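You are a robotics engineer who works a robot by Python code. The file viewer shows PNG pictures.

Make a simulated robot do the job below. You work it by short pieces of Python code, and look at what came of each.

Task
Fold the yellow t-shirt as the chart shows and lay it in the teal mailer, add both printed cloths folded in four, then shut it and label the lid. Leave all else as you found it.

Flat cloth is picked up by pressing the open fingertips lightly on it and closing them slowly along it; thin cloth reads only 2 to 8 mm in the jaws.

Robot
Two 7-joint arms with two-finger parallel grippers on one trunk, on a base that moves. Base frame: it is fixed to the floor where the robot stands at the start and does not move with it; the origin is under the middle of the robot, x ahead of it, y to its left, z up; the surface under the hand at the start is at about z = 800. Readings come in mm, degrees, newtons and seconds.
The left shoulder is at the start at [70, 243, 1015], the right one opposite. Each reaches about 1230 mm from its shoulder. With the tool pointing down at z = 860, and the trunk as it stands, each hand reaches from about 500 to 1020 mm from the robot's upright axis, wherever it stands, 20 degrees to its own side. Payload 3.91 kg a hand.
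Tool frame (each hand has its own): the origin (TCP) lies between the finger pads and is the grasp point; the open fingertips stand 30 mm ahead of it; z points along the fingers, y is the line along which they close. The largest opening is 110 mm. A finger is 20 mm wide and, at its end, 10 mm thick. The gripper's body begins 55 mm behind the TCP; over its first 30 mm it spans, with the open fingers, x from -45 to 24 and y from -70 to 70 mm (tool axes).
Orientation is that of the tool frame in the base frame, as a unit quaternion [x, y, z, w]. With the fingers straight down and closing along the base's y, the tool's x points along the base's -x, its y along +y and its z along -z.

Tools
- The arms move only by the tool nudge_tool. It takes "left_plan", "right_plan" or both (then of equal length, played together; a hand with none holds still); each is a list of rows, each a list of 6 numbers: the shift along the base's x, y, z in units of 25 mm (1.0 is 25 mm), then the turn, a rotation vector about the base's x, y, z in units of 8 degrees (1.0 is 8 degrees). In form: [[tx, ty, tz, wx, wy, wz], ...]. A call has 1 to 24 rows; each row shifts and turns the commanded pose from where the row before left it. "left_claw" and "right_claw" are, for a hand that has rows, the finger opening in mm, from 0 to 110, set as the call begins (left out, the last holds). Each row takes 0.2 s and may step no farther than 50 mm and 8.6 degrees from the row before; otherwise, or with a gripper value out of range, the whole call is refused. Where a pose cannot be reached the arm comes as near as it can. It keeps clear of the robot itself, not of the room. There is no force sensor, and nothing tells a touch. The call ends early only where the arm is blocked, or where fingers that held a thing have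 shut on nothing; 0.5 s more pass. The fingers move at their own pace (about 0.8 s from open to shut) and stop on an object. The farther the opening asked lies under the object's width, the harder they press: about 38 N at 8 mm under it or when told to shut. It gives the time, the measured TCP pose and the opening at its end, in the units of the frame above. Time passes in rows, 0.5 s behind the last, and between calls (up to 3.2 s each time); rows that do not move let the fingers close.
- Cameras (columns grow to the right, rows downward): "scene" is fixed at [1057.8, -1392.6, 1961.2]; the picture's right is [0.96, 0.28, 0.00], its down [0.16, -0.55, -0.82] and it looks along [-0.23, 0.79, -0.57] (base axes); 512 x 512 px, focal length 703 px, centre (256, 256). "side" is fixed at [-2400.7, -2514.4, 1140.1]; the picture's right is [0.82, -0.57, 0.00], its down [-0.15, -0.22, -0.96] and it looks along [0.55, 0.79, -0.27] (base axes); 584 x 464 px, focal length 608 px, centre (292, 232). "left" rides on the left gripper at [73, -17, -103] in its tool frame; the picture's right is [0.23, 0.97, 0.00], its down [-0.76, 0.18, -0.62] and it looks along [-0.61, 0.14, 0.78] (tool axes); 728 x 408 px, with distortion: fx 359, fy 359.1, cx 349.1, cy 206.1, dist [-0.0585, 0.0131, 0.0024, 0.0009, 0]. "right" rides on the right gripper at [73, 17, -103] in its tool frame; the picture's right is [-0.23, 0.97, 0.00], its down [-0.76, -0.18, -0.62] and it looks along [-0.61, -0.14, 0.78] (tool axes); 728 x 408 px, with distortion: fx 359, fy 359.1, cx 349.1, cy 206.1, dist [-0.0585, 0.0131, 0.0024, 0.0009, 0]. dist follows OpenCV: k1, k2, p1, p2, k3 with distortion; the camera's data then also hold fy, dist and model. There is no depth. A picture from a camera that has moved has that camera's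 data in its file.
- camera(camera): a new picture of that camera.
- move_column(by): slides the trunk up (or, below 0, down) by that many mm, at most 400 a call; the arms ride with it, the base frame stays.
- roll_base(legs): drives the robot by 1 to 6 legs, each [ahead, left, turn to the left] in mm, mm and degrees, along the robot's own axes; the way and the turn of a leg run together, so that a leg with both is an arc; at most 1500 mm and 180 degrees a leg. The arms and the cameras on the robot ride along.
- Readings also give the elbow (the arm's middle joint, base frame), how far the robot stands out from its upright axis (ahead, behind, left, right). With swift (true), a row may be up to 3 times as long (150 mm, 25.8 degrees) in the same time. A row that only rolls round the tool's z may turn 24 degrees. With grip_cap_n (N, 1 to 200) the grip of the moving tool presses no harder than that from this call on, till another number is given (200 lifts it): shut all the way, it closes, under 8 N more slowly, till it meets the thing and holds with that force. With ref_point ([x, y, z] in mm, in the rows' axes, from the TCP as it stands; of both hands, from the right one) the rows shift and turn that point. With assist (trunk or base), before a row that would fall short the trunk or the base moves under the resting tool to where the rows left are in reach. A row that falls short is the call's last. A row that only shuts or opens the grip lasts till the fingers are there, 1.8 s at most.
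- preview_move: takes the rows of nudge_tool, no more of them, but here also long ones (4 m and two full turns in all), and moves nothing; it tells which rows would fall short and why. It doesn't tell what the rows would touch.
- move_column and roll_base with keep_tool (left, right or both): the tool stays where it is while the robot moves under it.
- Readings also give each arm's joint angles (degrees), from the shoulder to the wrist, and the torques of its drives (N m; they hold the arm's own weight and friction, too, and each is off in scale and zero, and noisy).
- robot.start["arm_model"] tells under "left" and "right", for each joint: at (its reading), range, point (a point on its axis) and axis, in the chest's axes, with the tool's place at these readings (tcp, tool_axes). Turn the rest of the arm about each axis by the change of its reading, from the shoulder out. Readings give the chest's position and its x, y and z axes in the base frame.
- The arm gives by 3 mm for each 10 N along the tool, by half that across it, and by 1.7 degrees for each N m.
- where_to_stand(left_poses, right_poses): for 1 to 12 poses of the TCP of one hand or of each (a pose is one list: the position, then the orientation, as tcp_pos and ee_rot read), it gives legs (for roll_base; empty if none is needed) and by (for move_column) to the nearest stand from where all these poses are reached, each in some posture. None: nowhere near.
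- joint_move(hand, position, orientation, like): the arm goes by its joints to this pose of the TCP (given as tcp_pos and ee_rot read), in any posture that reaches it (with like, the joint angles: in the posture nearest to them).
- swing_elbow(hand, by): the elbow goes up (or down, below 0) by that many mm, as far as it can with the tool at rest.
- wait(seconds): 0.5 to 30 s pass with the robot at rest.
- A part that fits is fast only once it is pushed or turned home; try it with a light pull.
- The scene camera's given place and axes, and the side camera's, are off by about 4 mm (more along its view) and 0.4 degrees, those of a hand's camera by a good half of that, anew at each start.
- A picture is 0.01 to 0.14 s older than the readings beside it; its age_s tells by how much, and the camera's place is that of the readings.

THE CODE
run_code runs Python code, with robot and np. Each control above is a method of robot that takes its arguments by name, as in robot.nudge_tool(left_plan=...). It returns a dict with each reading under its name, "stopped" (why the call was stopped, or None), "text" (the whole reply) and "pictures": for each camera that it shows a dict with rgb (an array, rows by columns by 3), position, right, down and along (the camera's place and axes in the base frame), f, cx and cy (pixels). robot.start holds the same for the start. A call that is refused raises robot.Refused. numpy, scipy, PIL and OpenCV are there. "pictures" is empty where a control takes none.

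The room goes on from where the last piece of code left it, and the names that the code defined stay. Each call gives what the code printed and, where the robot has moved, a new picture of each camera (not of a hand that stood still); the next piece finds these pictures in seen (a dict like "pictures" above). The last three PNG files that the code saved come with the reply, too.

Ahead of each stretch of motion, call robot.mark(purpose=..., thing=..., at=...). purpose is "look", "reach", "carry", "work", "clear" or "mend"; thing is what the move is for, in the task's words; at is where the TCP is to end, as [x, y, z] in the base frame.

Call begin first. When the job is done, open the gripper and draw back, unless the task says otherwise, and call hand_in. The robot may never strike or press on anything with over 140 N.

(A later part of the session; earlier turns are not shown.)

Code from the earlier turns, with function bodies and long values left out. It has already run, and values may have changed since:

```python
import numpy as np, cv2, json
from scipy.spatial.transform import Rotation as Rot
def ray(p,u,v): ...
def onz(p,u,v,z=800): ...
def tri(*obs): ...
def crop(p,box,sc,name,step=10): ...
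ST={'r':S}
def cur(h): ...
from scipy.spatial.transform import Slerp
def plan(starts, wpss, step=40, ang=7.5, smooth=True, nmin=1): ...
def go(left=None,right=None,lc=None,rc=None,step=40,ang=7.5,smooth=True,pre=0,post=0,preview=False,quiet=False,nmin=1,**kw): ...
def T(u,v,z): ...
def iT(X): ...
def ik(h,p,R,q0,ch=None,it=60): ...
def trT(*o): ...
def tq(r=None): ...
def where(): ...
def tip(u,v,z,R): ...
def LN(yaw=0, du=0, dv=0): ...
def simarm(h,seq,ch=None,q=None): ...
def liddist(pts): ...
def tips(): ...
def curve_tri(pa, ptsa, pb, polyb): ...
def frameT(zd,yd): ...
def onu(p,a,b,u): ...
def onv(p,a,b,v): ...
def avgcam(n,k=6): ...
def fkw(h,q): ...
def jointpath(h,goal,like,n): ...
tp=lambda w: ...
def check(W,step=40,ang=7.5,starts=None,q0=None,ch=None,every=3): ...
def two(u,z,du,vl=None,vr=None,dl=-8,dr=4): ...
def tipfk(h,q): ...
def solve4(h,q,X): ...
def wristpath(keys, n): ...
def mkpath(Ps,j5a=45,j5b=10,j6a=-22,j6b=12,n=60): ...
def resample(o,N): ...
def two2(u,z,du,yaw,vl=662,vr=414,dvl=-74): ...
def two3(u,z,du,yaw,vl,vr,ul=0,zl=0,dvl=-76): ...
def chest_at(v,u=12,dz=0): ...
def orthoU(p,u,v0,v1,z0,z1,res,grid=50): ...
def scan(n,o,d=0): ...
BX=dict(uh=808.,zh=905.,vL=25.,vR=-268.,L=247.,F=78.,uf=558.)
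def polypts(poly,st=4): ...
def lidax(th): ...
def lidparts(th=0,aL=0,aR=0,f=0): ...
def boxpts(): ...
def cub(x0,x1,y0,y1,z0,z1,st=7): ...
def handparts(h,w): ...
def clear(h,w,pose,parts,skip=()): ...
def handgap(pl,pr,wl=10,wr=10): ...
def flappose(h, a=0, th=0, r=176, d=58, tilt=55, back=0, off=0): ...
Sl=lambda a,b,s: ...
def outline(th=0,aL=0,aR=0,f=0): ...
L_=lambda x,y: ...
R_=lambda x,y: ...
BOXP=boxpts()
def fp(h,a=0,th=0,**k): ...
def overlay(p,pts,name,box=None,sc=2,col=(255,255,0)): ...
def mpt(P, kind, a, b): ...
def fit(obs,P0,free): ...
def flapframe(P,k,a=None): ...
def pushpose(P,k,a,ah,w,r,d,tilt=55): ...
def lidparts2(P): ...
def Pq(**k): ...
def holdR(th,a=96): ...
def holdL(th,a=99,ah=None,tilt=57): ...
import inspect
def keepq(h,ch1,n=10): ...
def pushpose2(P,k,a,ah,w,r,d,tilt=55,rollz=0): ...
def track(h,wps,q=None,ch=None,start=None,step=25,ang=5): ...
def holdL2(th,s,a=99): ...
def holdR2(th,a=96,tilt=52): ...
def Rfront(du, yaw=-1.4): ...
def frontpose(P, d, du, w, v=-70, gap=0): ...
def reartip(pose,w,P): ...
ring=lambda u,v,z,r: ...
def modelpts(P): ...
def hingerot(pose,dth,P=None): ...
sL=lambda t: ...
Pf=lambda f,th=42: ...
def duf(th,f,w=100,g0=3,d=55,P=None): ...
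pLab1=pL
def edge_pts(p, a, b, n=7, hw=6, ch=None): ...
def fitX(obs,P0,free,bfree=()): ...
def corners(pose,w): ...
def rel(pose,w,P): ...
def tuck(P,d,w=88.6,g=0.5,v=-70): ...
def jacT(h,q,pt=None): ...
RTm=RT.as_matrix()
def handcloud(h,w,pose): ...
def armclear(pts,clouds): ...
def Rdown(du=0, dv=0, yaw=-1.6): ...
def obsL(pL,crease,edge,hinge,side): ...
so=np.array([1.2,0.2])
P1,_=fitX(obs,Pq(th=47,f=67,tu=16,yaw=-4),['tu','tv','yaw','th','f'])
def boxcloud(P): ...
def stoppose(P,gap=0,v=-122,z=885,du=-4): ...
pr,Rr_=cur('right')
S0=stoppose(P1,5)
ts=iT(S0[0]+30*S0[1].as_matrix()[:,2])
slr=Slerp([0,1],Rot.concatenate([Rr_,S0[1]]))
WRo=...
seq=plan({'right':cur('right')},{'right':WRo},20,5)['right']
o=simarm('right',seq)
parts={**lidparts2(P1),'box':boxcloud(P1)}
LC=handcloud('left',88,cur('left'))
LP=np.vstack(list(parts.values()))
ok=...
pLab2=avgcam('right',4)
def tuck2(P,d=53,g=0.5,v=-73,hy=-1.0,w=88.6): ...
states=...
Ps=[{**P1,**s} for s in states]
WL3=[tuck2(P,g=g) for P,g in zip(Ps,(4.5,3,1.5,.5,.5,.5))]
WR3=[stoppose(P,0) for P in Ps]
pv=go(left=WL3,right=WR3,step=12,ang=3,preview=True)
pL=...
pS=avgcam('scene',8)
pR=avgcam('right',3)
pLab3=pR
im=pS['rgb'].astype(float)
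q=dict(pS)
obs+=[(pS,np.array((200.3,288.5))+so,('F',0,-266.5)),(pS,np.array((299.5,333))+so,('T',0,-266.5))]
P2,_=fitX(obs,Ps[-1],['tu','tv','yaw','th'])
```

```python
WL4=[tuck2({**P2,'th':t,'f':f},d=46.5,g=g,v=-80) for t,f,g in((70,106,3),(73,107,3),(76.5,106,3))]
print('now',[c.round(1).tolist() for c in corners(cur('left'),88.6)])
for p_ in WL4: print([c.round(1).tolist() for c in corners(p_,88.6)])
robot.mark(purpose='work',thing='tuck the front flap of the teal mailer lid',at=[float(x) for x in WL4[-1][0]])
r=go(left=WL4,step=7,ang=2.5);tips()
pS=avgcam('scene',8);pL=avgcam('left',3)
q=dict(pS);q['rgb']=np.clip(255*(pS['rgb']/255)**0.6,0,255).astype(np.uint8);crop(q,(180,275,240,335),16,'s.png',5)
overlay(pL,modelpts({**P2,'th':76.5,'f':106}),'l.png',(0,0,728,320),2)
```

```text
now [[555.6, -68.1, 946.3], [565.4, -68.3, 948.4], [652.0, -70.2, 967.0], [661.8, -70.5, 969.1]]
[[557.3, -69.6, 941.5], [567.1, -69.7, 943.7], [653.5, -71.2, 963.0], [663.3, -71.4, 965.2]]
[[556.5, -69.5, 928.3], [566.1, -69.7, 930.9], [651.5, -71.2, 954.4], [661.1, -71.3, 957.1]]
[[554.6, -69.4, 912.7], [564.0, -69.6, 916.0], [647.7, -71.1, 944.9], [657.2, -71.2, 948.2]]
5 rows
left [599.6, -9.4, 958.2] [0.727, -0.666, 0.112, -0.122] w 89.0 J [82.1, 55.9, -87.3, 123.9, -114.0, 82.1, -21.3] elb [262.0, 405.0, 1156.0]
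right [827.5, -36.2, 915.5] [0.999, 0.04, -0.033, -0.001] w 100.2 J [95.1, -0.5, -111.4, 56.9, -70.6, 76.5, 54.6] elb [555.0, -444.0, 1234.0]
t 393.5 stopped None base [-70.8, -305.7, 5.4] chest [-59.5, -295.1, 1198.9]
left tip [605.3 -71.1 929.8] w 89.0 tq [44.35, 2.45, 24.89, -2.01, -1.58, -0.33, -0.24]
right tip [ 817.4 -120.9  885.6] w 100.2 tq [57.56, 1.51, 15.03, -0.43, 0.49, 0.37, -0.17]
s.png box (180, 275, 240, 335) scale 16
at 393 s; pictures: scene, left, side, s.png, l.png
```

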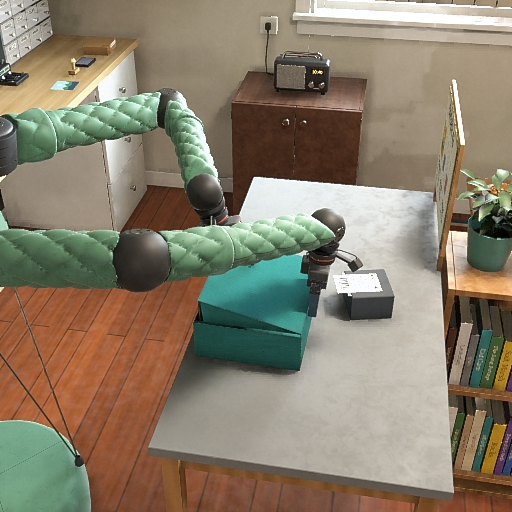

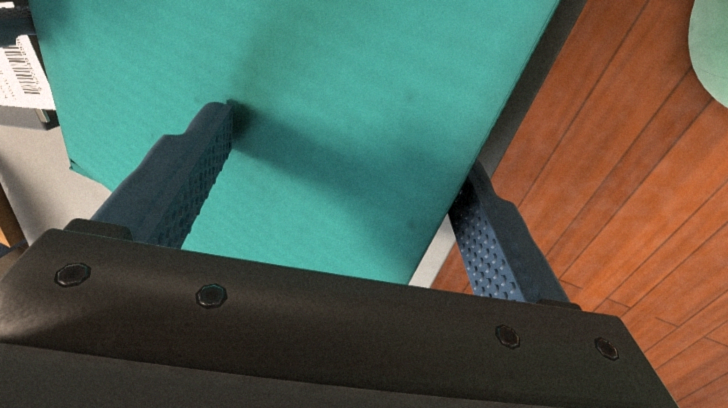

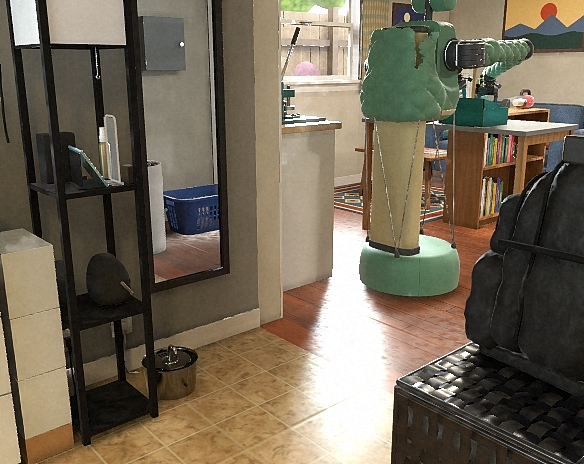

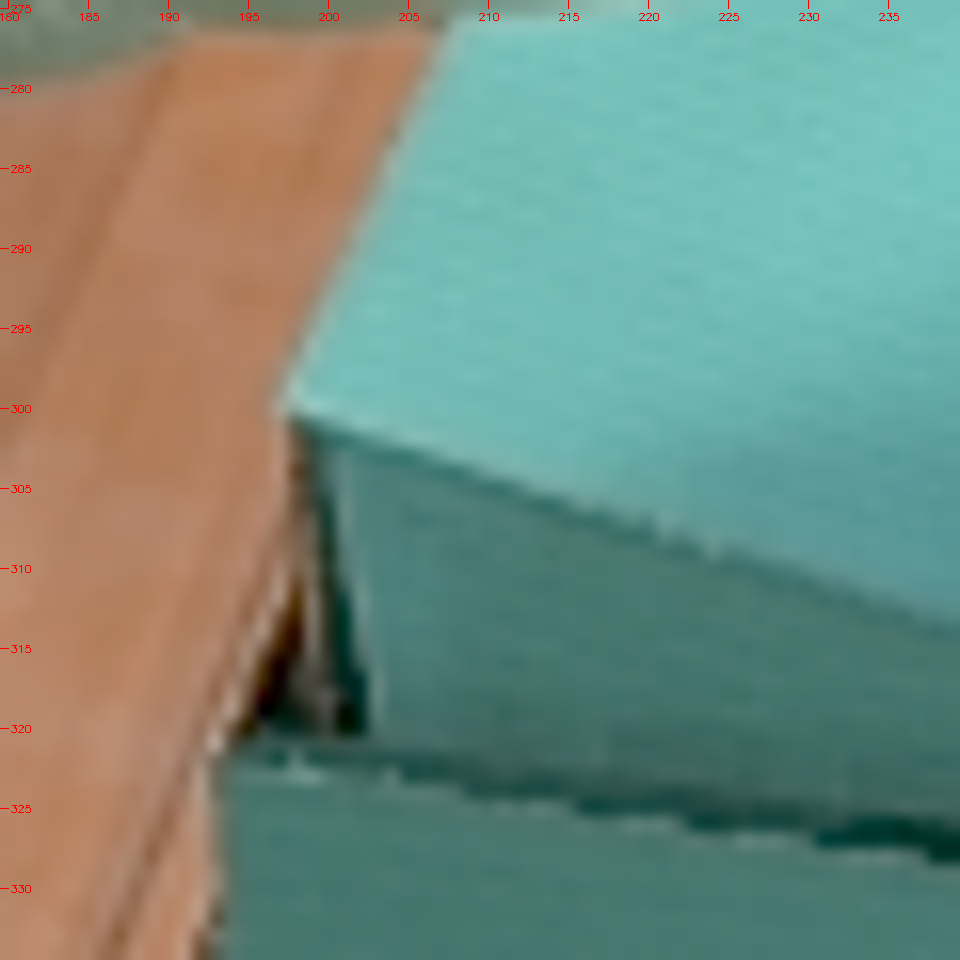

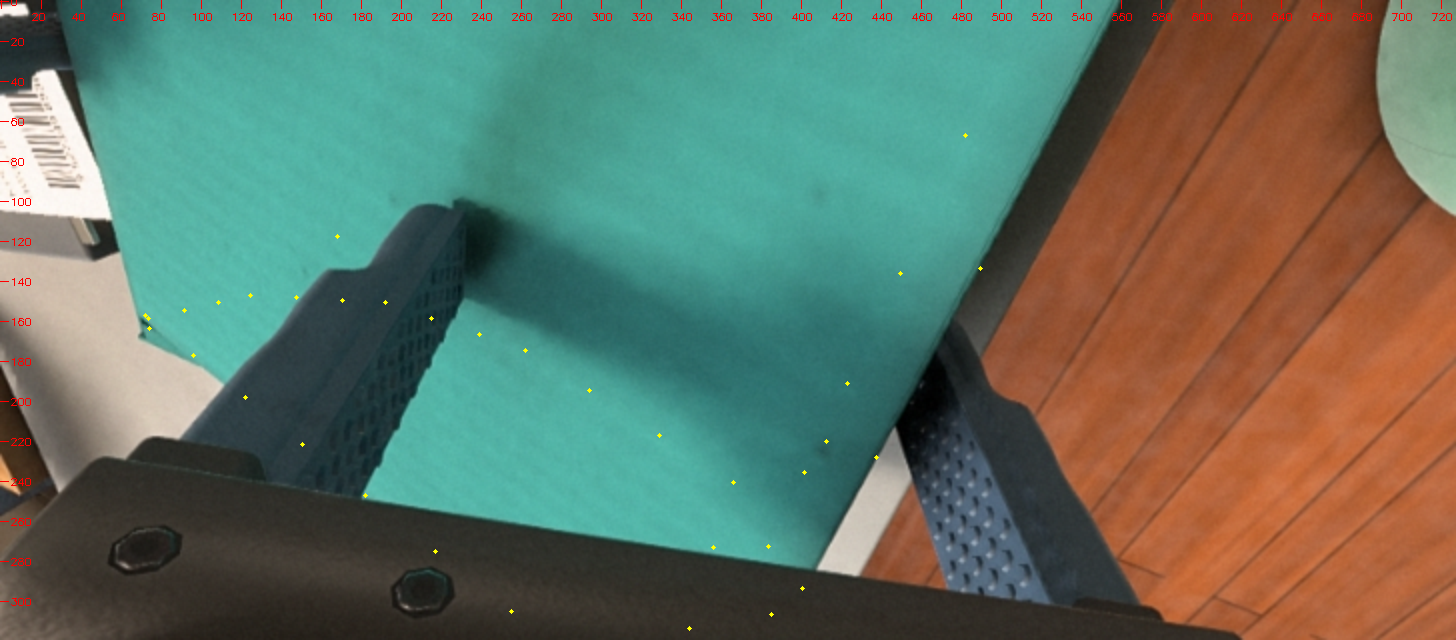

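```python
def farpose(P,r_,du,w,g,v=-80,hy=-1.0):
    C=mpt(P,'T',r_,v);en=mpt({**P,'th':P['th']+90},'T',1,v)-mpt(P,'T',0,v);t=np.radians(du)
    y=Rot.from_euler('z',hy,degrees=True).apply([np.cos(t),0,np.sin(t)]);return tip(*(C-en*g-y*w/2),Rfront(du,hy))
print(rel(cur('left'),89,{**P2,'th':76.3,'f':105}))
WL5=[farpose({**P2,'th':t},164,du,110,g) for t,du,g in((76.8,17.5,2.5),(80,13,2),(85,7,1),(90,2,0))]
for p_ in WL5: print([c.round(0).tolist() for c in corners(p_,110)])
robot.mark(purpose='work',thing='press the teal mailer lid shut',at=[float(x) for x in WL5[-1][0]])
r=go(left=WL5,lc=110,step=8,ang=3);tips()
pS=avgcam('scene',8);pL=avgcam('left',3);pR=avgcam('right',3)
q=dict(pS);q['rgb']=np.clip(255*(pS['rgb']/255)**0.7,0,255).astype(np.uint8);crop(q,(180,260,330,380),8,'s.png',10)
overlay(pL,modelpts({**P2,'th':90,'f':90}),'l.png',(0,0,728,320),2)
```

```text
('near (d,gap)', [(51.0, 9.6), (48.0, 0.1)], 'far (r,gap)', [(167.3, 1.8), (158.9, 7.2)])
[[536.0, -71.0, 907.0], [545.0, -71.0, 910.0], [650.0, -73.0, 943.0], [660.0, -73.0, 946.0]]
[[531.0, -71.0, 906.0], [541.0, -71.0, 909.0], [648.0, -73.0, 933.0], [658.0, -73.0, 936.0]]
[[527.0, -71.0, 904.0], [537.0, -71.0, 905.0], [646.0, -73.0, 918.0], [656.0, -73.0, 920.0]]
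[[526.0, -71.0, 899.0], [535.0, -71.0, 899.0], [645.0, -73.0, 903.0], [655.0, -73.0, 903.0]]
7 rows
left [595.6, -10.8, 932.3] [0.738, -0.674, 0.016, -0.02] w 110.0 J [82.1, 53.0, -88.4, 117.4, -99.7, 86.9, -25.9] elb [284.0, 390.0, 1152.0]
right [826.3, -36.0, 915.4] [0.998, 0.044, -0.036, -0.001] w 100.2 J [95.1, -0.4, -111.3, 57.1, -70.5, 76.7, 54.3] elb [555.0, -444.0, 1234.0]
t 395.1 stopped None base [-70.8, -305.7, 5.4] chest [-59.0, -295.3, 1199.1]
left tip [592.9 -71.9 902.3] w 110.0 tq [45.26, 1.17, 22.76, 1.0, -0.08, -0.18, -0.17]
right tip [ 816.1 -120.6  885.5] w 100.2 tq [58.87, 3.46, 14.71, -2.56, -0.11, 0.01, -0.02]
s.png box (180, 260, 330, 380) scale 8
at 395 s; pictures: scene, left, side, s.png, l.png
```

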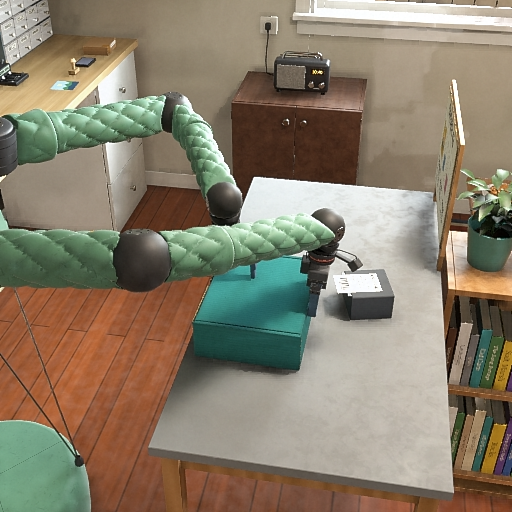

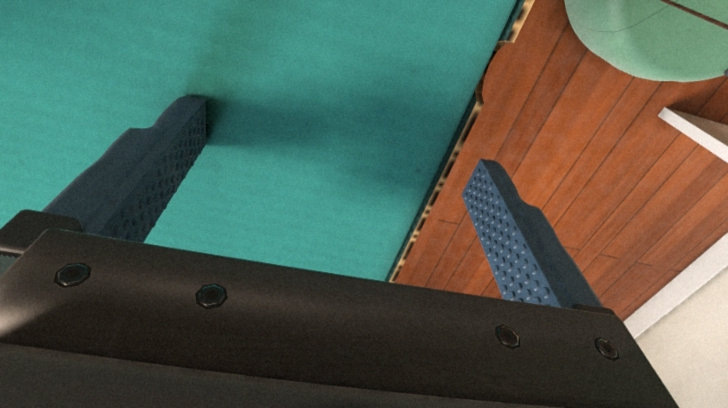

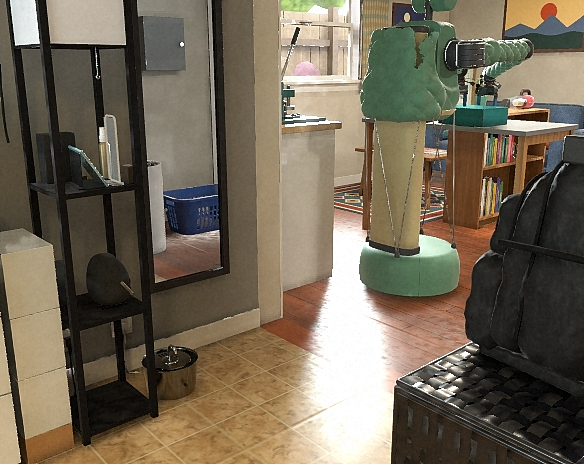

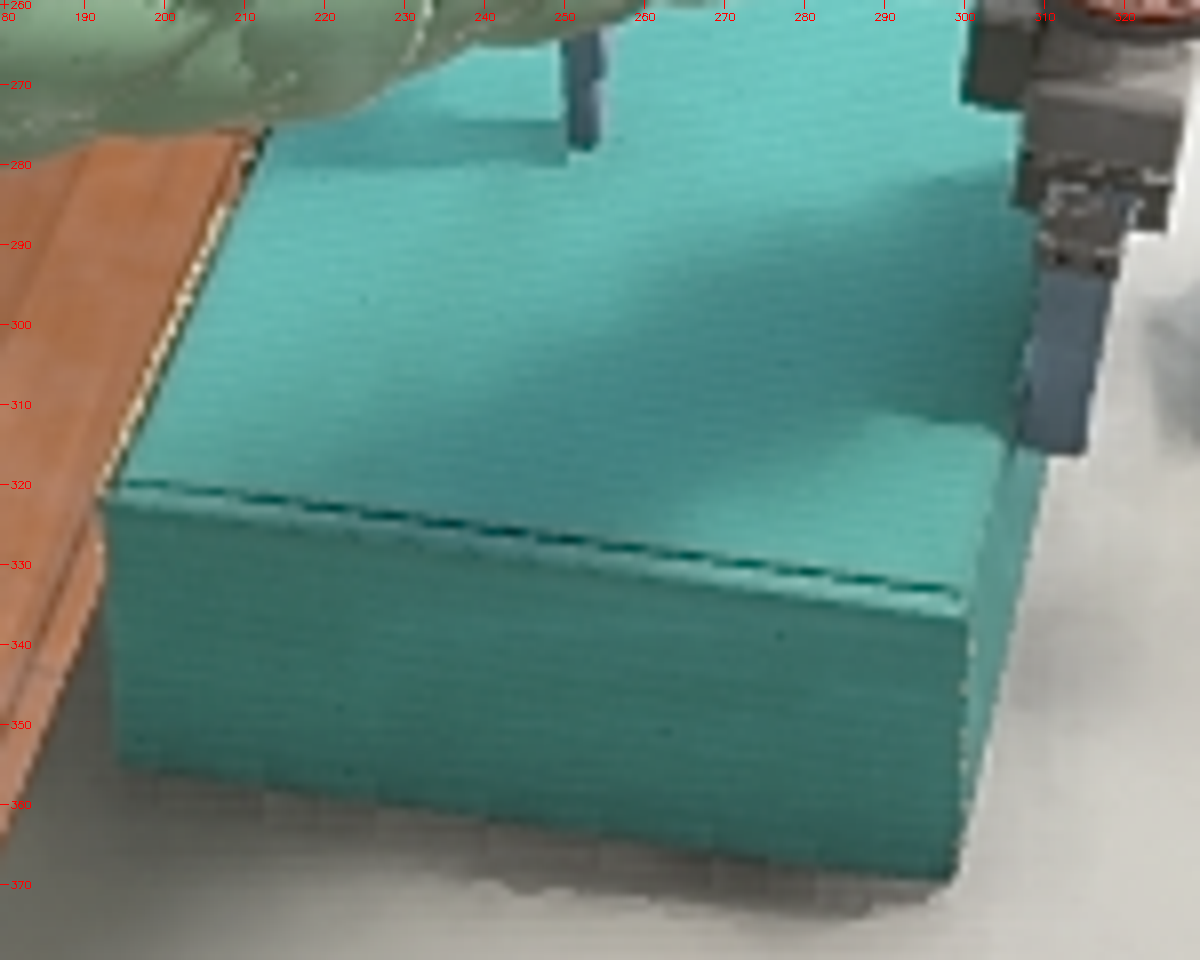

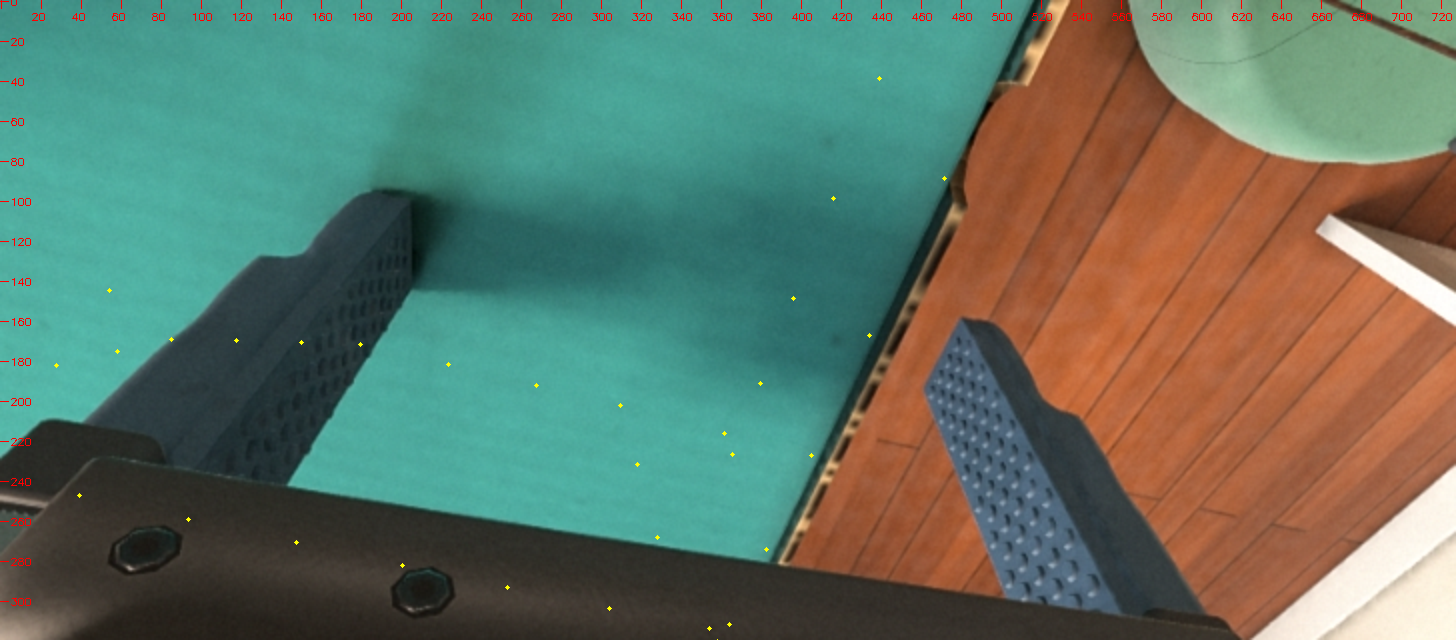

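```python
crop(pLab2,(0,0,240,220),4,'a.png',20);crop(pLab3,(0,0,240,160),4,'b.png',20);crop(pS,(320,255,410,330),12,'c.png',5)
```

```text
a.png box (0, 0, 240, 220) scale 4
b.png box (0, 0, 240, 160) scale 4
c.png box (320, 255, 410, 330) scale 12
at 395 s; pictures: a.png, b.png, c.png
```

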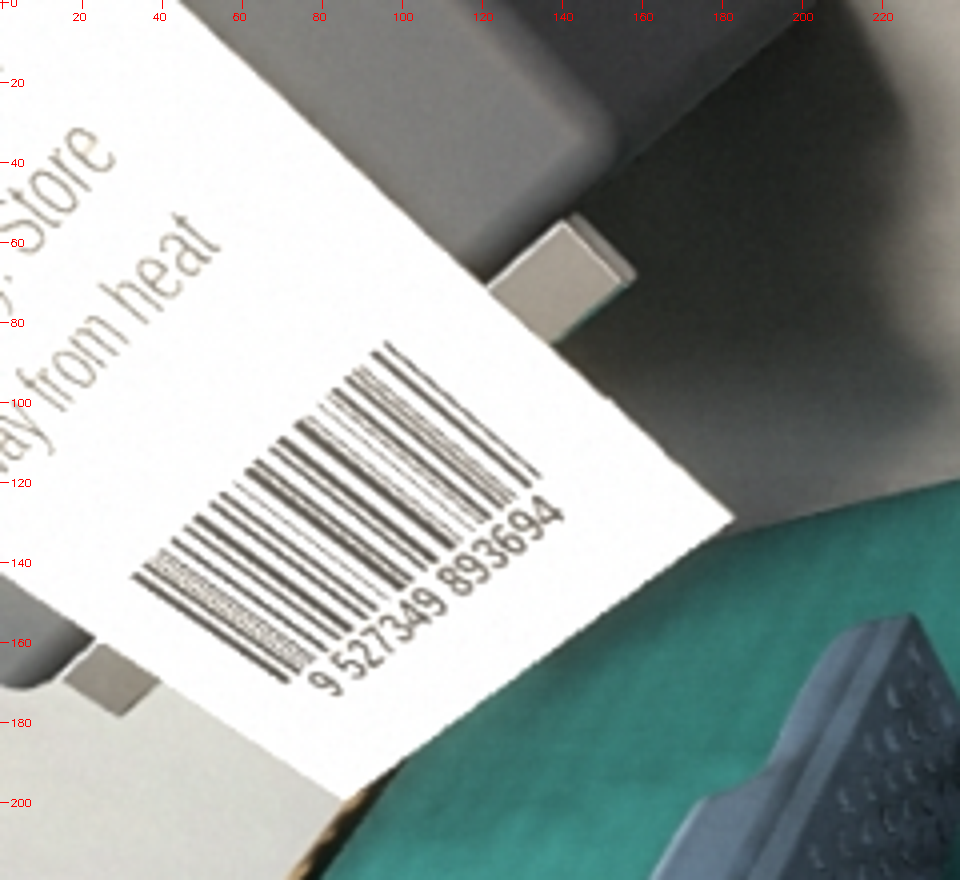

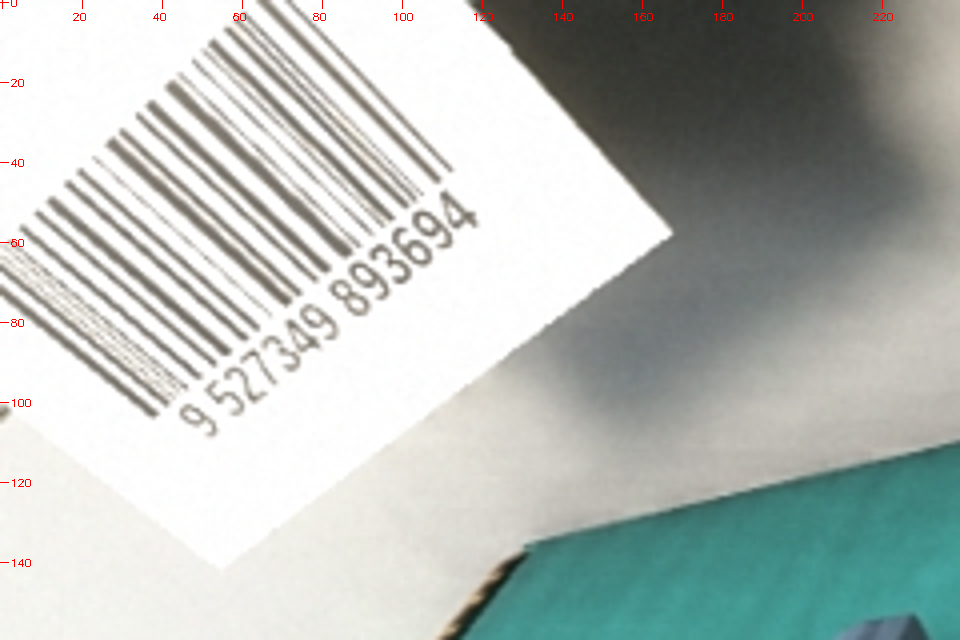

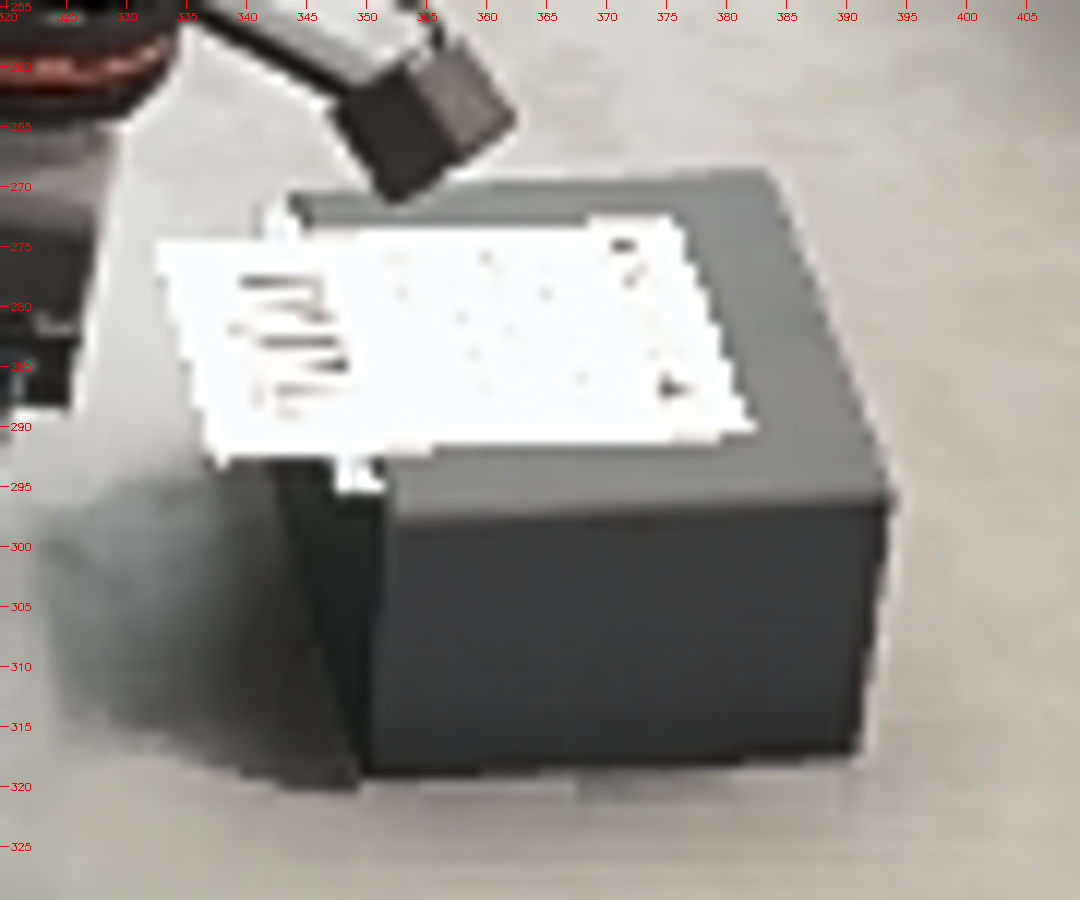

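```python
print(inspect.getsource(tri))
NL=trT((pLab2,(85,199.3)),(pLab3,(54.7,141.8)),(pLab1,(179.5,64.5)));print('near-left hand cams',NL)
print(' +scene',trT((pLab2,(85,199.3)),(pLab3,(54.7,141.8)),(pLab1,(179.5,64.5)),(pS,np.array((332.5,274.6))+so)))
print(' right only',trT((pLab2,(85,199.3)),(pLab3,(54.7,141.8))))
print('near-right',trT((pLab2,(183,129)),(pLab3,(167.7,57.9))),trT((pLab2,(183,129)),(pLab3,(167.7,57.9)),(pS,np.array((336.8,292.9))+so)))
print('far-left',trT((pLab1,(85.7,71.3)),(pS,np.array((375.6,272.6))+so)))
print('bar left front',trT((pLab1,(163,76.3)),(pLab2,(29.5,178.7))),'bar left back',trT((pLab1,(156,77)),(pLab2,(15,169.5))))
for z in(868,871,874):
    print(z,'NL',onz(pLab2,(85,199.3),z),'NR',onz(pLab2,(183,129),z),'bar',onz(pLab2,(29.5,178.7),z),onz(pLab2,(155,70),z),'FL',onz(pLab1,(85.7,71.3),z),'disp',onz(pLab1,(157.5,84),z),onz(pLab1,(75,89),z),onz(pLab2,(152,35),z))
```

```text
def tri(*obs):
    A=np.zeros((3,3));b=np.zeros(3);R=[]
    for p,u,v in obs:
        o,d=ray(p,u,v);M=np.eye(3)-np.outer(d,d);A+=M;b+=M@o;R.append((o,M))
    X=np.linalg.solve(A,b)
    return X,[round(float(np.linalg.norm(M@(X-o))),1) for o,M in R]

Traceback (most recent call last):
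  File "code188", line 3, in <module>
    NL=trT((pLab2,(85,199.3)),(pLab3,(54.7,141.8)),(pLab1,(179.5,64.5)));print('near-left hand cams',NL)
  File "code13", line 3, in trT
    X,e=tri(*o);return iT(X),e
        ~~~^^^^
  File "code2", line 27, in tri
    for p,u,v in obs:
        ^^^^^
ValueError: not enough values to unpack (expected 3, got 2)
at 395 s; pictures: none, as the robot has not moved
```

```python
t3=lambda *o:trT(*[(p,*q) for p,q in o])
print('near-left hand cams',t3((pLab2,(85,199.3)),(pLab3,(54.7,141.8)),(pLab1,(179.5,64.5))))
print(' +scene',t3((pLab2,(85,199.3)),(pLab3,(54.7,141.8)),(pLab1,(179.5,64.5)),(pS,np.array((332.5,274.6))+so)))
print(' right only',t3((pLab2,(85,199.3)),(pLab3,(54.7,141.8))))
print('near-right',t3((pLab2,(183,129)),(pLab3,(167.7,57.9))),t3((pLab2,(183,129)),(pLab3,(167.7,57.9)),(pS,np.array((336.8,292.9))+so)))
print('far-left',t3((pLab1,(85.7,71.3)),(pS,np.array((375.6,272.6))+so)))
print('bar left front',t3((pLab1,(163,76.3)),(pLab2,(29.5,178.7))),'bar left back',t3((pLab1,(156,77)),(pLab2,(15,169.5))))
def oz(p,q,z):
    o,d=ray(p,*q);return iT(o+d*(z-o[2])/d[2]).round(1)
for z in(868,871,874):
    print(z,'NL',oz(pLab2,(85,199.3),z),oz(pLab1,(179.5,64.5),z),'NR',oz(pLab2,(183,129),z),'bar',oz(pLab2,(29.5,178.7),z),oz(pLab2,(155,70),z),'FL',oz(pLab1,(85.7,71.3),z),'disp',oz(pLab1,(157.5,84),z),oz(pLab1,(75,89),z),oz(pLab2,(152,35),z))
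```

```text
near-left hand cams (array([851.6,  10.1, 874.6]), [0.8, 1.0, 1.5])
 +scene (array([851.8,  10. , 874.9]), [0.9, 1.2, 1.3, 0.6])
 right only (array([848.3,  17.1, 867.6]), [0.0, 0.0])
near-right (array([868.5, -60.2, 869.9]), [0.1, 0.1]) (array([869.3, -61.5, 871.9]), [0.1, 0.4, 0.5])
far-left (array([963.2,  39.3, 876.2]), [0.4, 0.4])
bar left front (array([872.2,  27.8, 874.1]), [1.4, 1.4]) bar left back (array([879.4,  29.3, 875.1]), [2.0, 2.0])
868 NL [848.5  16.7 868. ] [855.8  13.8 868. ] NR [867.7 -59.  868. ] bar [869.3  33.8 868. ] [895. -64. 868.] FL [969.7  43.4 868. ] disp [884.   42.3 868. ] [988.7  68.8 868. ] [906.9 -71.4 868. ]
871 NL [850.1  13.1 871. ] [854.5  12.7 871. ] NR [868.9 -61.  871. ] bar [870.5  29.9 871. ] [895.6 -65.8 871. ] FL [967.5  42.  871. ] disp [882.5  41.  871. ] [986.3  67.2 871. ] [907.3 -73.1 871. ]
874 NL [851.7   9.6 874. ] [853.1  11.5 874. ] NR [870.1 -62.9 874. ] bar [871.6  26.  874. ] [896.2 -67.7 874. ] FL [965.3  40.7 874. ] disp [880.9  39.6 874. ] [984.   65.7 874. ] [907.6 -74.8 874. ]
at 395 s; pictures: none, as the robot has not moved
```

```python
LN0=np.array([851.7,10.2,874.3]);la=np.radians(14.3);LE=np.array([np.cos(la),np.sin(la),0]);LW=np.array([np.sin(la),-np.cos(la),0]);UP=np.array([0,0,1.])
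def Rside(yaw=14.3,p=3.5,roll=0):
    a=np.radians(yaw);e=np.array([np.cos(a),np.sin(a),0]);w=np.array([np.sin(a),-np.cos(a),0]);z=w*np.cos(np.radians(p))-UP*np.sin(np.radians(p))
    x=Rot.from_rotvec(z*np.radians(roll)).apply(e);return frameT(z,np.cross(z,x))
print('x axis for roll +20',(RTm.T@Rside(roll=20).as_matrix()[:,0]).round(2),'y',(RTm.T@Rside().as_matrix()[:,1]).round(2))
PS={**P2,'th':90,'f':90}
g=np.array([(a,b,c) for a in np.arange(32,140,5) for b in np.arange(-24,96,5) for c in(0,-20,-40,-70)]);DISP=LN0+g[:,:1]*LE+g[:,1:2]*LW+g[:,2:]*UP
g=np.array([(a,b) for a in np.arange(0,116,4) for b in np.arange(0,75,4)]);LABC=LN0+g[:,:1]*LE+g[:,1:]*LW
g=np.array([(a,b) for a in (24,28,32) for b in np.arange(-12,87,3)]);BAR=LN0+g[:,:1]*LE+g[:,1:]*LW-2*UP
parts={'lid':lidparts2(PS)['lid'],'box':boxcloud(PS),'disp':DISP,'bar':BAR,'lab':LABC}
pl,Rl=cur('left');Rg=Rside();sl=Slerp([0,1],Rot.concatenate([Rl,Rg]));print('turn',np.degrees((Rg*Rl.inv()).magnitude()))
PRE=LN0+8*LE-32*LW+2*UP;print(PRE)
WL6=[tip(600,-66,935,sl(0.04)),tip(660,0,965,sl(0.3)),tip(760,75,950,sl(0.68)),tip(*(PRE-32*LW+16*UP),sl(0.97)),tip(*PRE,Rg)]
pr,Rr_=cur('right');Rw=Rdown(0,28,0);slr=Slerp([0,1],Rot.concatenate([Rr_,Rw]))
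WR6=[tip(823,-122,915,slr(0.02)),tip(800,-160,945,slr(0.3)),tip(760,-215,952,slr(0.7)),tip(735,-245,951,slr(0.93)),tip(725,-255,950,Rw)]
seq=plan({h:cur(h) for h in('left','right')},{'left':WL6,'right':WR6},20,6)
ol=simarm('left',seq['left']);orr=simarm('right',seq['right'])
for i in list(range(0,len(ol),3))+[len(ol)-1]:
    a,b=seq['left'][i],seq['right'][i]
    print(iT(a[0]+30*a[1].as_matrix()[:,2]).round(0),round(ol[i][1],1),ol[i][0].round(0),clear('left',110 if i<4 else 30,a,parts),'wr',iT(ol[i][2][5]).round(0),'| R',round(orr[i][1],1),clear('right',100 if i<4 else 30,b,parts),handgap(a,b,30,30))
print('elbow',iT(ol[-1][2][3]))
go(left=WL6,right=WR6,preview=True);
```

```text
x axis for roll +20 [0.9 0.2 0.3] y [ 0.  -0.1  1. ]
turn 128.85675784717014
[851.5  43.2 876.3]
[593. -72. 902.] 0.1 [  82.   52.  -89.  116. -100.   87.  -27.] {'body': 82, 'fing': 2} wr [ 582.  -72. 1122.] | R 0.3 {'body': 68, 'fing': 2} 112
[609. -57. 945.] 0.0 [ 82.  54. -84. 112. -88.  86. -26.] {'body': 116, 'fing': 37} wr [ 618.  -28. 1163.] | R 0.2 {'body': 105, 'fing': 21} 90
[643. -18. 962.] 0.0 [ 81.  57. -81. 103. -75.  84. -26.] {'body': 115, 'fing': 50} wr [ 674.   55. 1167.] | R 0.0 {'body': 115, 'fing': 36} 61
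[677.  17. 966.] 0.0 [ 78.  58. -78.  93. -63.  83. -26.] {'body': 116, 'fing': 49} wr [ 719.  134. 1147.] | R 0.2 {'body': 114, 'fing': 39} 133
[713.  51. 961.] 0.0 [ 74.  57. -76.  84. -52.  82. -25.] {'body': 123, 'fing': 49} wr [ 753.  208. 1111.] | R 0.2 {'body': 112, 'fing': 40} 196
[750.  74. 953.] 0.0 [ 70.  56. -73.  75. -41.  80. -21.] {'body': 125, 'fing': 54} wr [ 776.  261. 1064.] | R 0.2 {'body': 113, 'fing': 41} 245
[790.  75. 935.] 0.0 [ 66.  53. -71.  68. -31.  76. -17.] {'body': 88, 'fing': 45} wr [ 792.  283. 1007.] | R 0.1 {'body': 114, 'fing': 40} 271
[832.  75. 903.] 0.0 [ 61.  50. -68.  62. -22.  70. -13.] {'body': 43, 'fing': 37} wr [800. 290. 937.] | R 0.1 {'body': 115, 'fing': 38} 296
[852.  43. 876.] 0.0 [ 58.  47. -67.  62. -17.  63. -11.] {'body': 12, 'fing': 17} wr [797. 256. 890.] | R 0.1 {'body': 119, 'fing': 38} 299
[852.  43. 876.] 0.0 [ 58.  47. -67.  62. -17.  63. -11.] {'body': 12, 'fing': 17} wr [797. 256. 890.] | R 0.1 {'body': 119, 'fing': 38} 299
elbow [313.7 326.1 999.1]
18 rows; every row is in reach
at 395 s; pictures: scene, side
```

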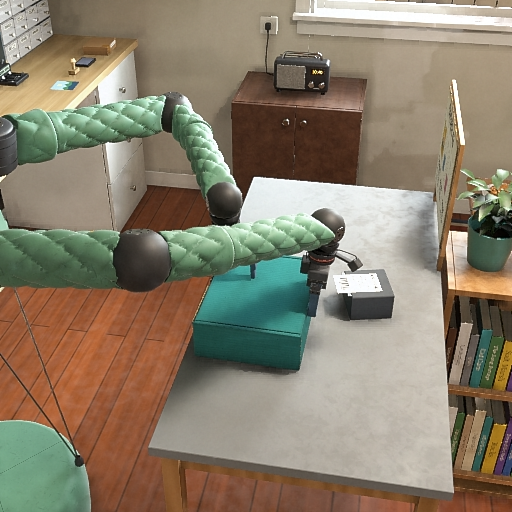

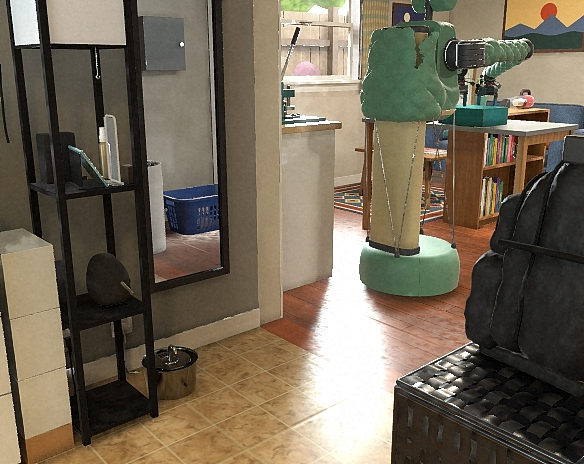

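```python
robot.mark(purpose='clear',thing='teal mailer lid',at=[float(x) for x in WL6[0][0]])
r=go(left=WL6[:1],right=WR6[:1],step=20,quiet=True)
if not r['stopped']:
    PRE=LN0+8*LE-34*LW+4*UP;WL6[-1]=tip(*PRE,Rg);WL6[-2]=tip(*(PRE-30*LW+18*UP),sl(0.97))
    robot.mark(purpose='reach',thing='label',at=[float(x) for x in WL6[-1][0]])
    r=go(left=WL6[1:],right=WR6[1:],lc=30,rc=30,step=[45,45,40,20],ang=8);tips()
    pS=avgcam('scene',6);pL=avgcam('left',3);pR=avgcam('right',3)
    crop(pS,(180,200,410,380),5,'s.png',10)
    lab4=[LN0,LN0+74*LW,LN0+116*LE,LN0+116*LE+74*LW,LN0+24*LE-12*LW,LN0+24*LE+86*LW]
    overlay(pL,[lab4],'l.png',(100,0,560,260),3)
```

```text
17 rows
left [831.9, 161.2, 879.5] [0.717, 0.129, 0.118, 0.675] w 30.0 J [57.5, 48.4, -66.2, 63.7, -16.7, 62.7, -10.4] elb [267.0, 360.0, 1005.0]
right [748.9, -192.9, 976.8] [0.968, 0.05, -0.011, -0.244] w 29.6 J [96.0, 30.3, -103.2, 93.6, -70.3, 54.6, 55.8] elb [527.0, -728.0, 1240.9]
t 400.0 stopped None base [-70.8, -305.7, 5.4] chest [-58.9, -296.6, 1198.2]
left tip [851.4  45.8 877.7] w 30.0 tq [54.05, 12.94, 22.98, 3.22, 0.82, 0.19, -0.36]
right tip [ 725.2 -254.6  950.4] w 29.6 tq [51.84, 1.27, 19.36, -0.52, 0.05, -0.46, 0.0]
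s.png box (180, 200, 410, 380) scale 5
at 400 s; pictures: scene, right, left, side, s.png, l.png
```

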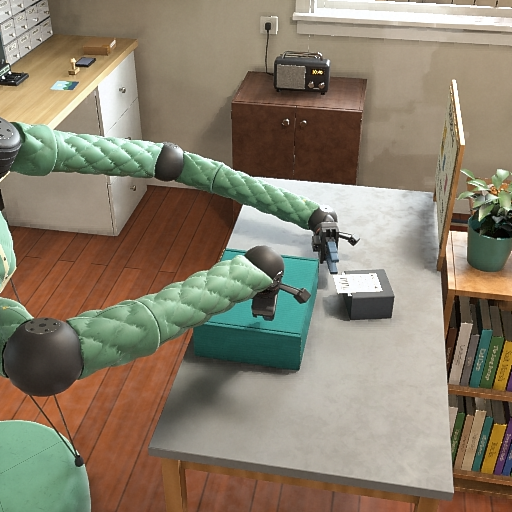

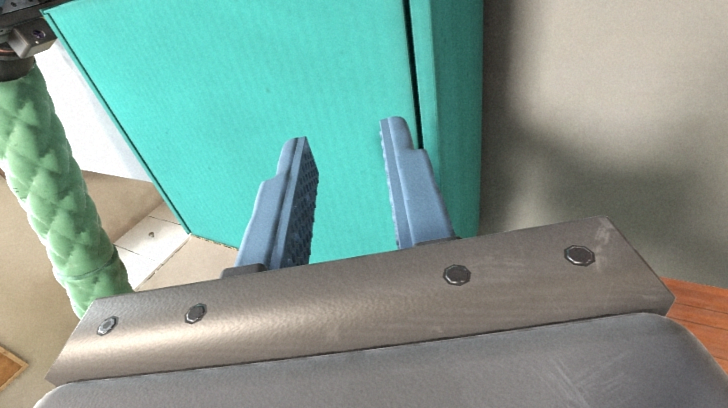

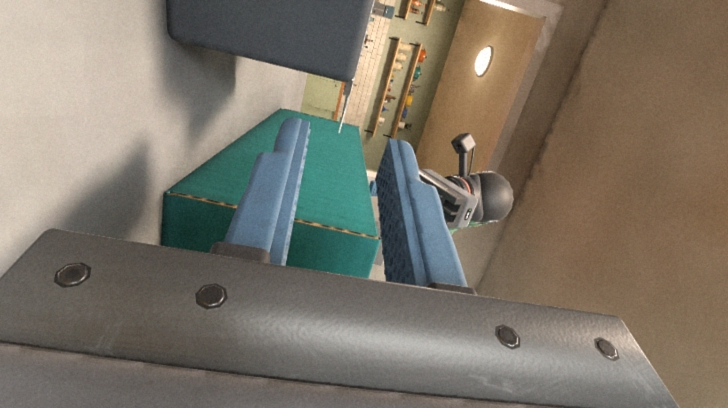

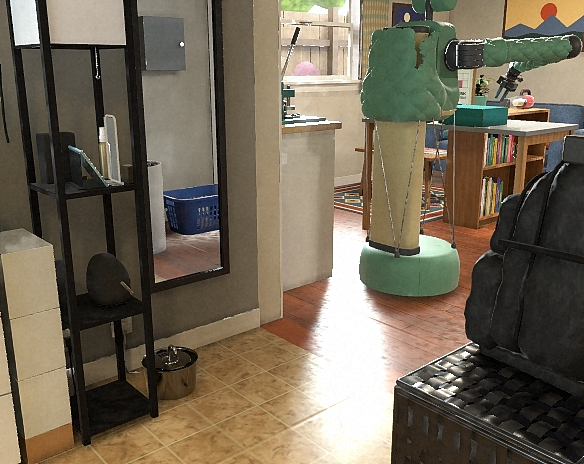

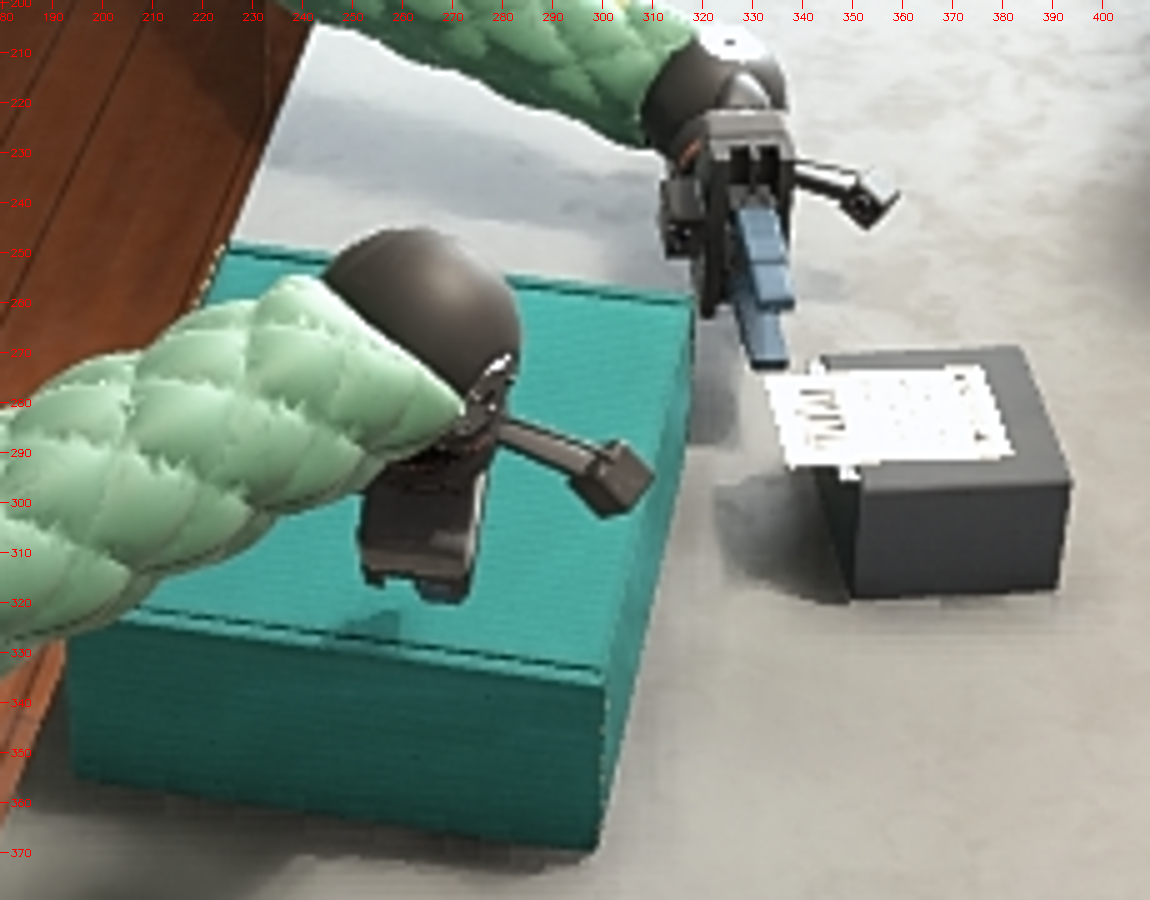

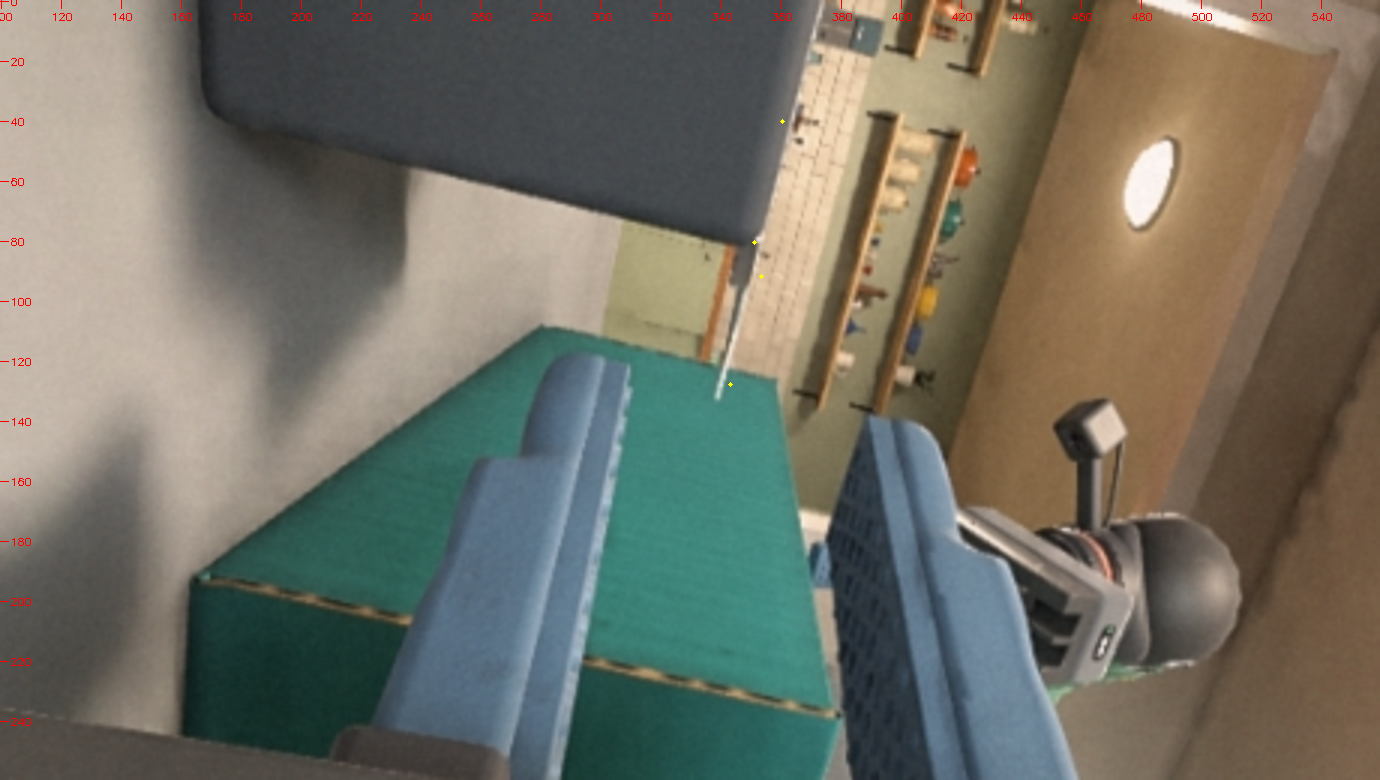

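```python
pLab4=pL
crop(pL,(300,50,400,150),9,'l.png',10)
print(t3((pLab2,(85,199.3)),(pLab1,(179.5,64.5)),(pL,(338.7,132.3))),t3((pLab1,(179.5,64.5)),(pL,(338.7,132.3))))
def lab_co(p,q,b):
    o,d=ray(p,*q);O_=T(*LN0);w=RTm@LW;s=(b-(o-O_)@w)/(d@w);X=iT(o+d*s)-LN0;return (round(float(X@LE),1),round(float(X[2]+LN0[2]),1))
print('label end',lab_co(pL,(338.7,132.3),0),'bar front',lab_co(pL,(346,94.5),-12),'disp front top',lab_co(pL,(351,81),-24))
pc=cur('left');tipc=iT(pc[0]+30*pc[1].as_matrix()[:,2])-LN0;print('tip in label frame',tipc@LE,tipc@LW,tipc[2]+LN0[2])
bb=tipc@LW;print('finger corners seen',lab_co(pL,(309.5,121),bb),lab_co(pL,(389.5,139),bb),lab_co(pL,(376.5,190),bb))
```

```text
l.png box (300, 50, 400, 150) scale 9
(array([851.1,  11.5, 873.1]), [0.6, 2.2, 2.0]) (array([851.2,  11.9, 873.3]), [2.1, 2.1])
label end (-3.1, 872.7) bar front (21.9, 871.5) disp front top (32.4, 871.9)
tip in label frame 8.520050534266998 -34.57280291757603 877.6650819421382
finger corners seen (16.0, 859.2) (16.6, 892.5) (-9.4, 894.5)
at 400 s; pictures: l.png
```

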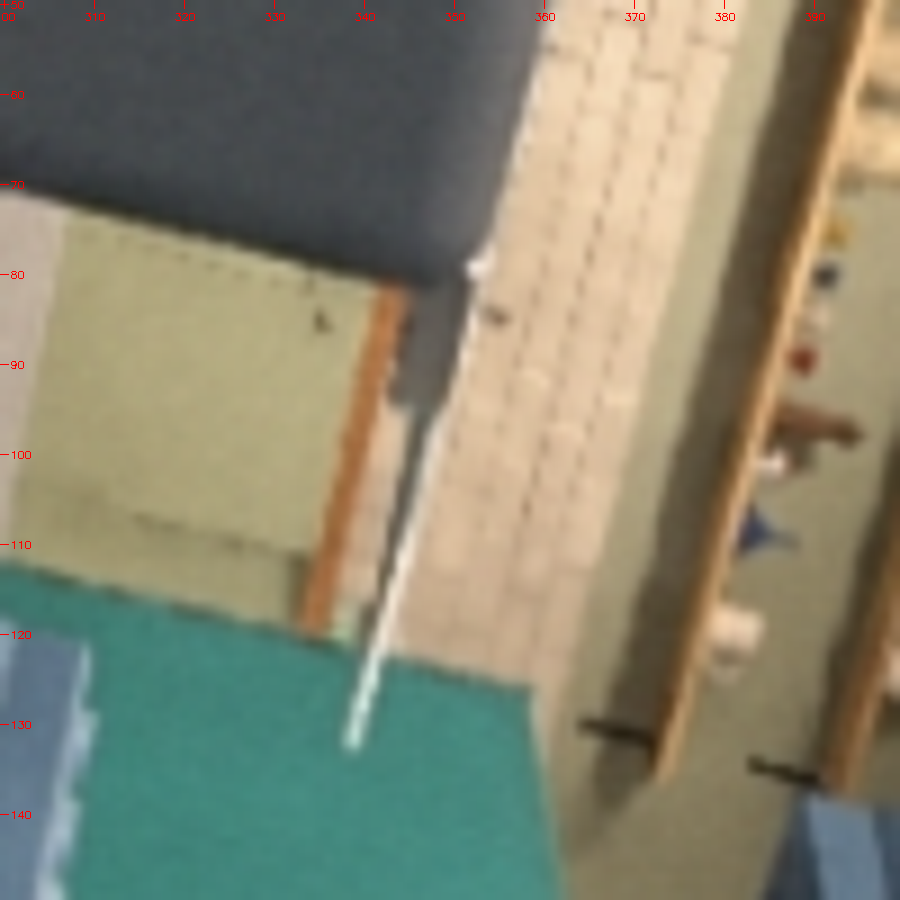

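```python
Rg=Rside(p=2.2);G=LN0+8*LE+25*LW;G[2]=875.8
parts['lab']=LABC
print(clear('left',30,tip(*G,Rg),parts,skip=('lab',)))
mid=LN0+8*LE-8*LW;mid[2]=876
robot.mark(purpose='reach',thing='label',at=[float(x) for x in tip(*G,Rg)[0]])
r=go(left=[tip(*mid,Rg),tip(*G,Rg)],step=16,quiet=True);tips()
pL=avgcam('left',3);crop(pL,(220,40,480,260),4.5,'l.png',10)
print('label end',lab_co(pL,(338.7,132.3),0))
pS=avgcam('scene',6);crop(pS,(300,220,410,330),9,'s.png',10)
```

```text
{'body': 9, 'fing': 12}
left tip [865.5 -12.9 876. ] w 30.0 tq [54.54, 11.27, 23.28, 3.99, 0.94, 0.16, -0.18]
right tip [ 725.2 -254.8  950.2] w 29.6 tq [53.14, 0.86, 19.49, 0.42, -0.06, -0.6, 0.07]
l.png box (220, 40, 480, 260) scale 4.5
label end (26.3, 869.1)
s.png box (300, 220, 410, 330) scale 9
at 401 s; pictures: scene, left, side, l.png, s.png
```

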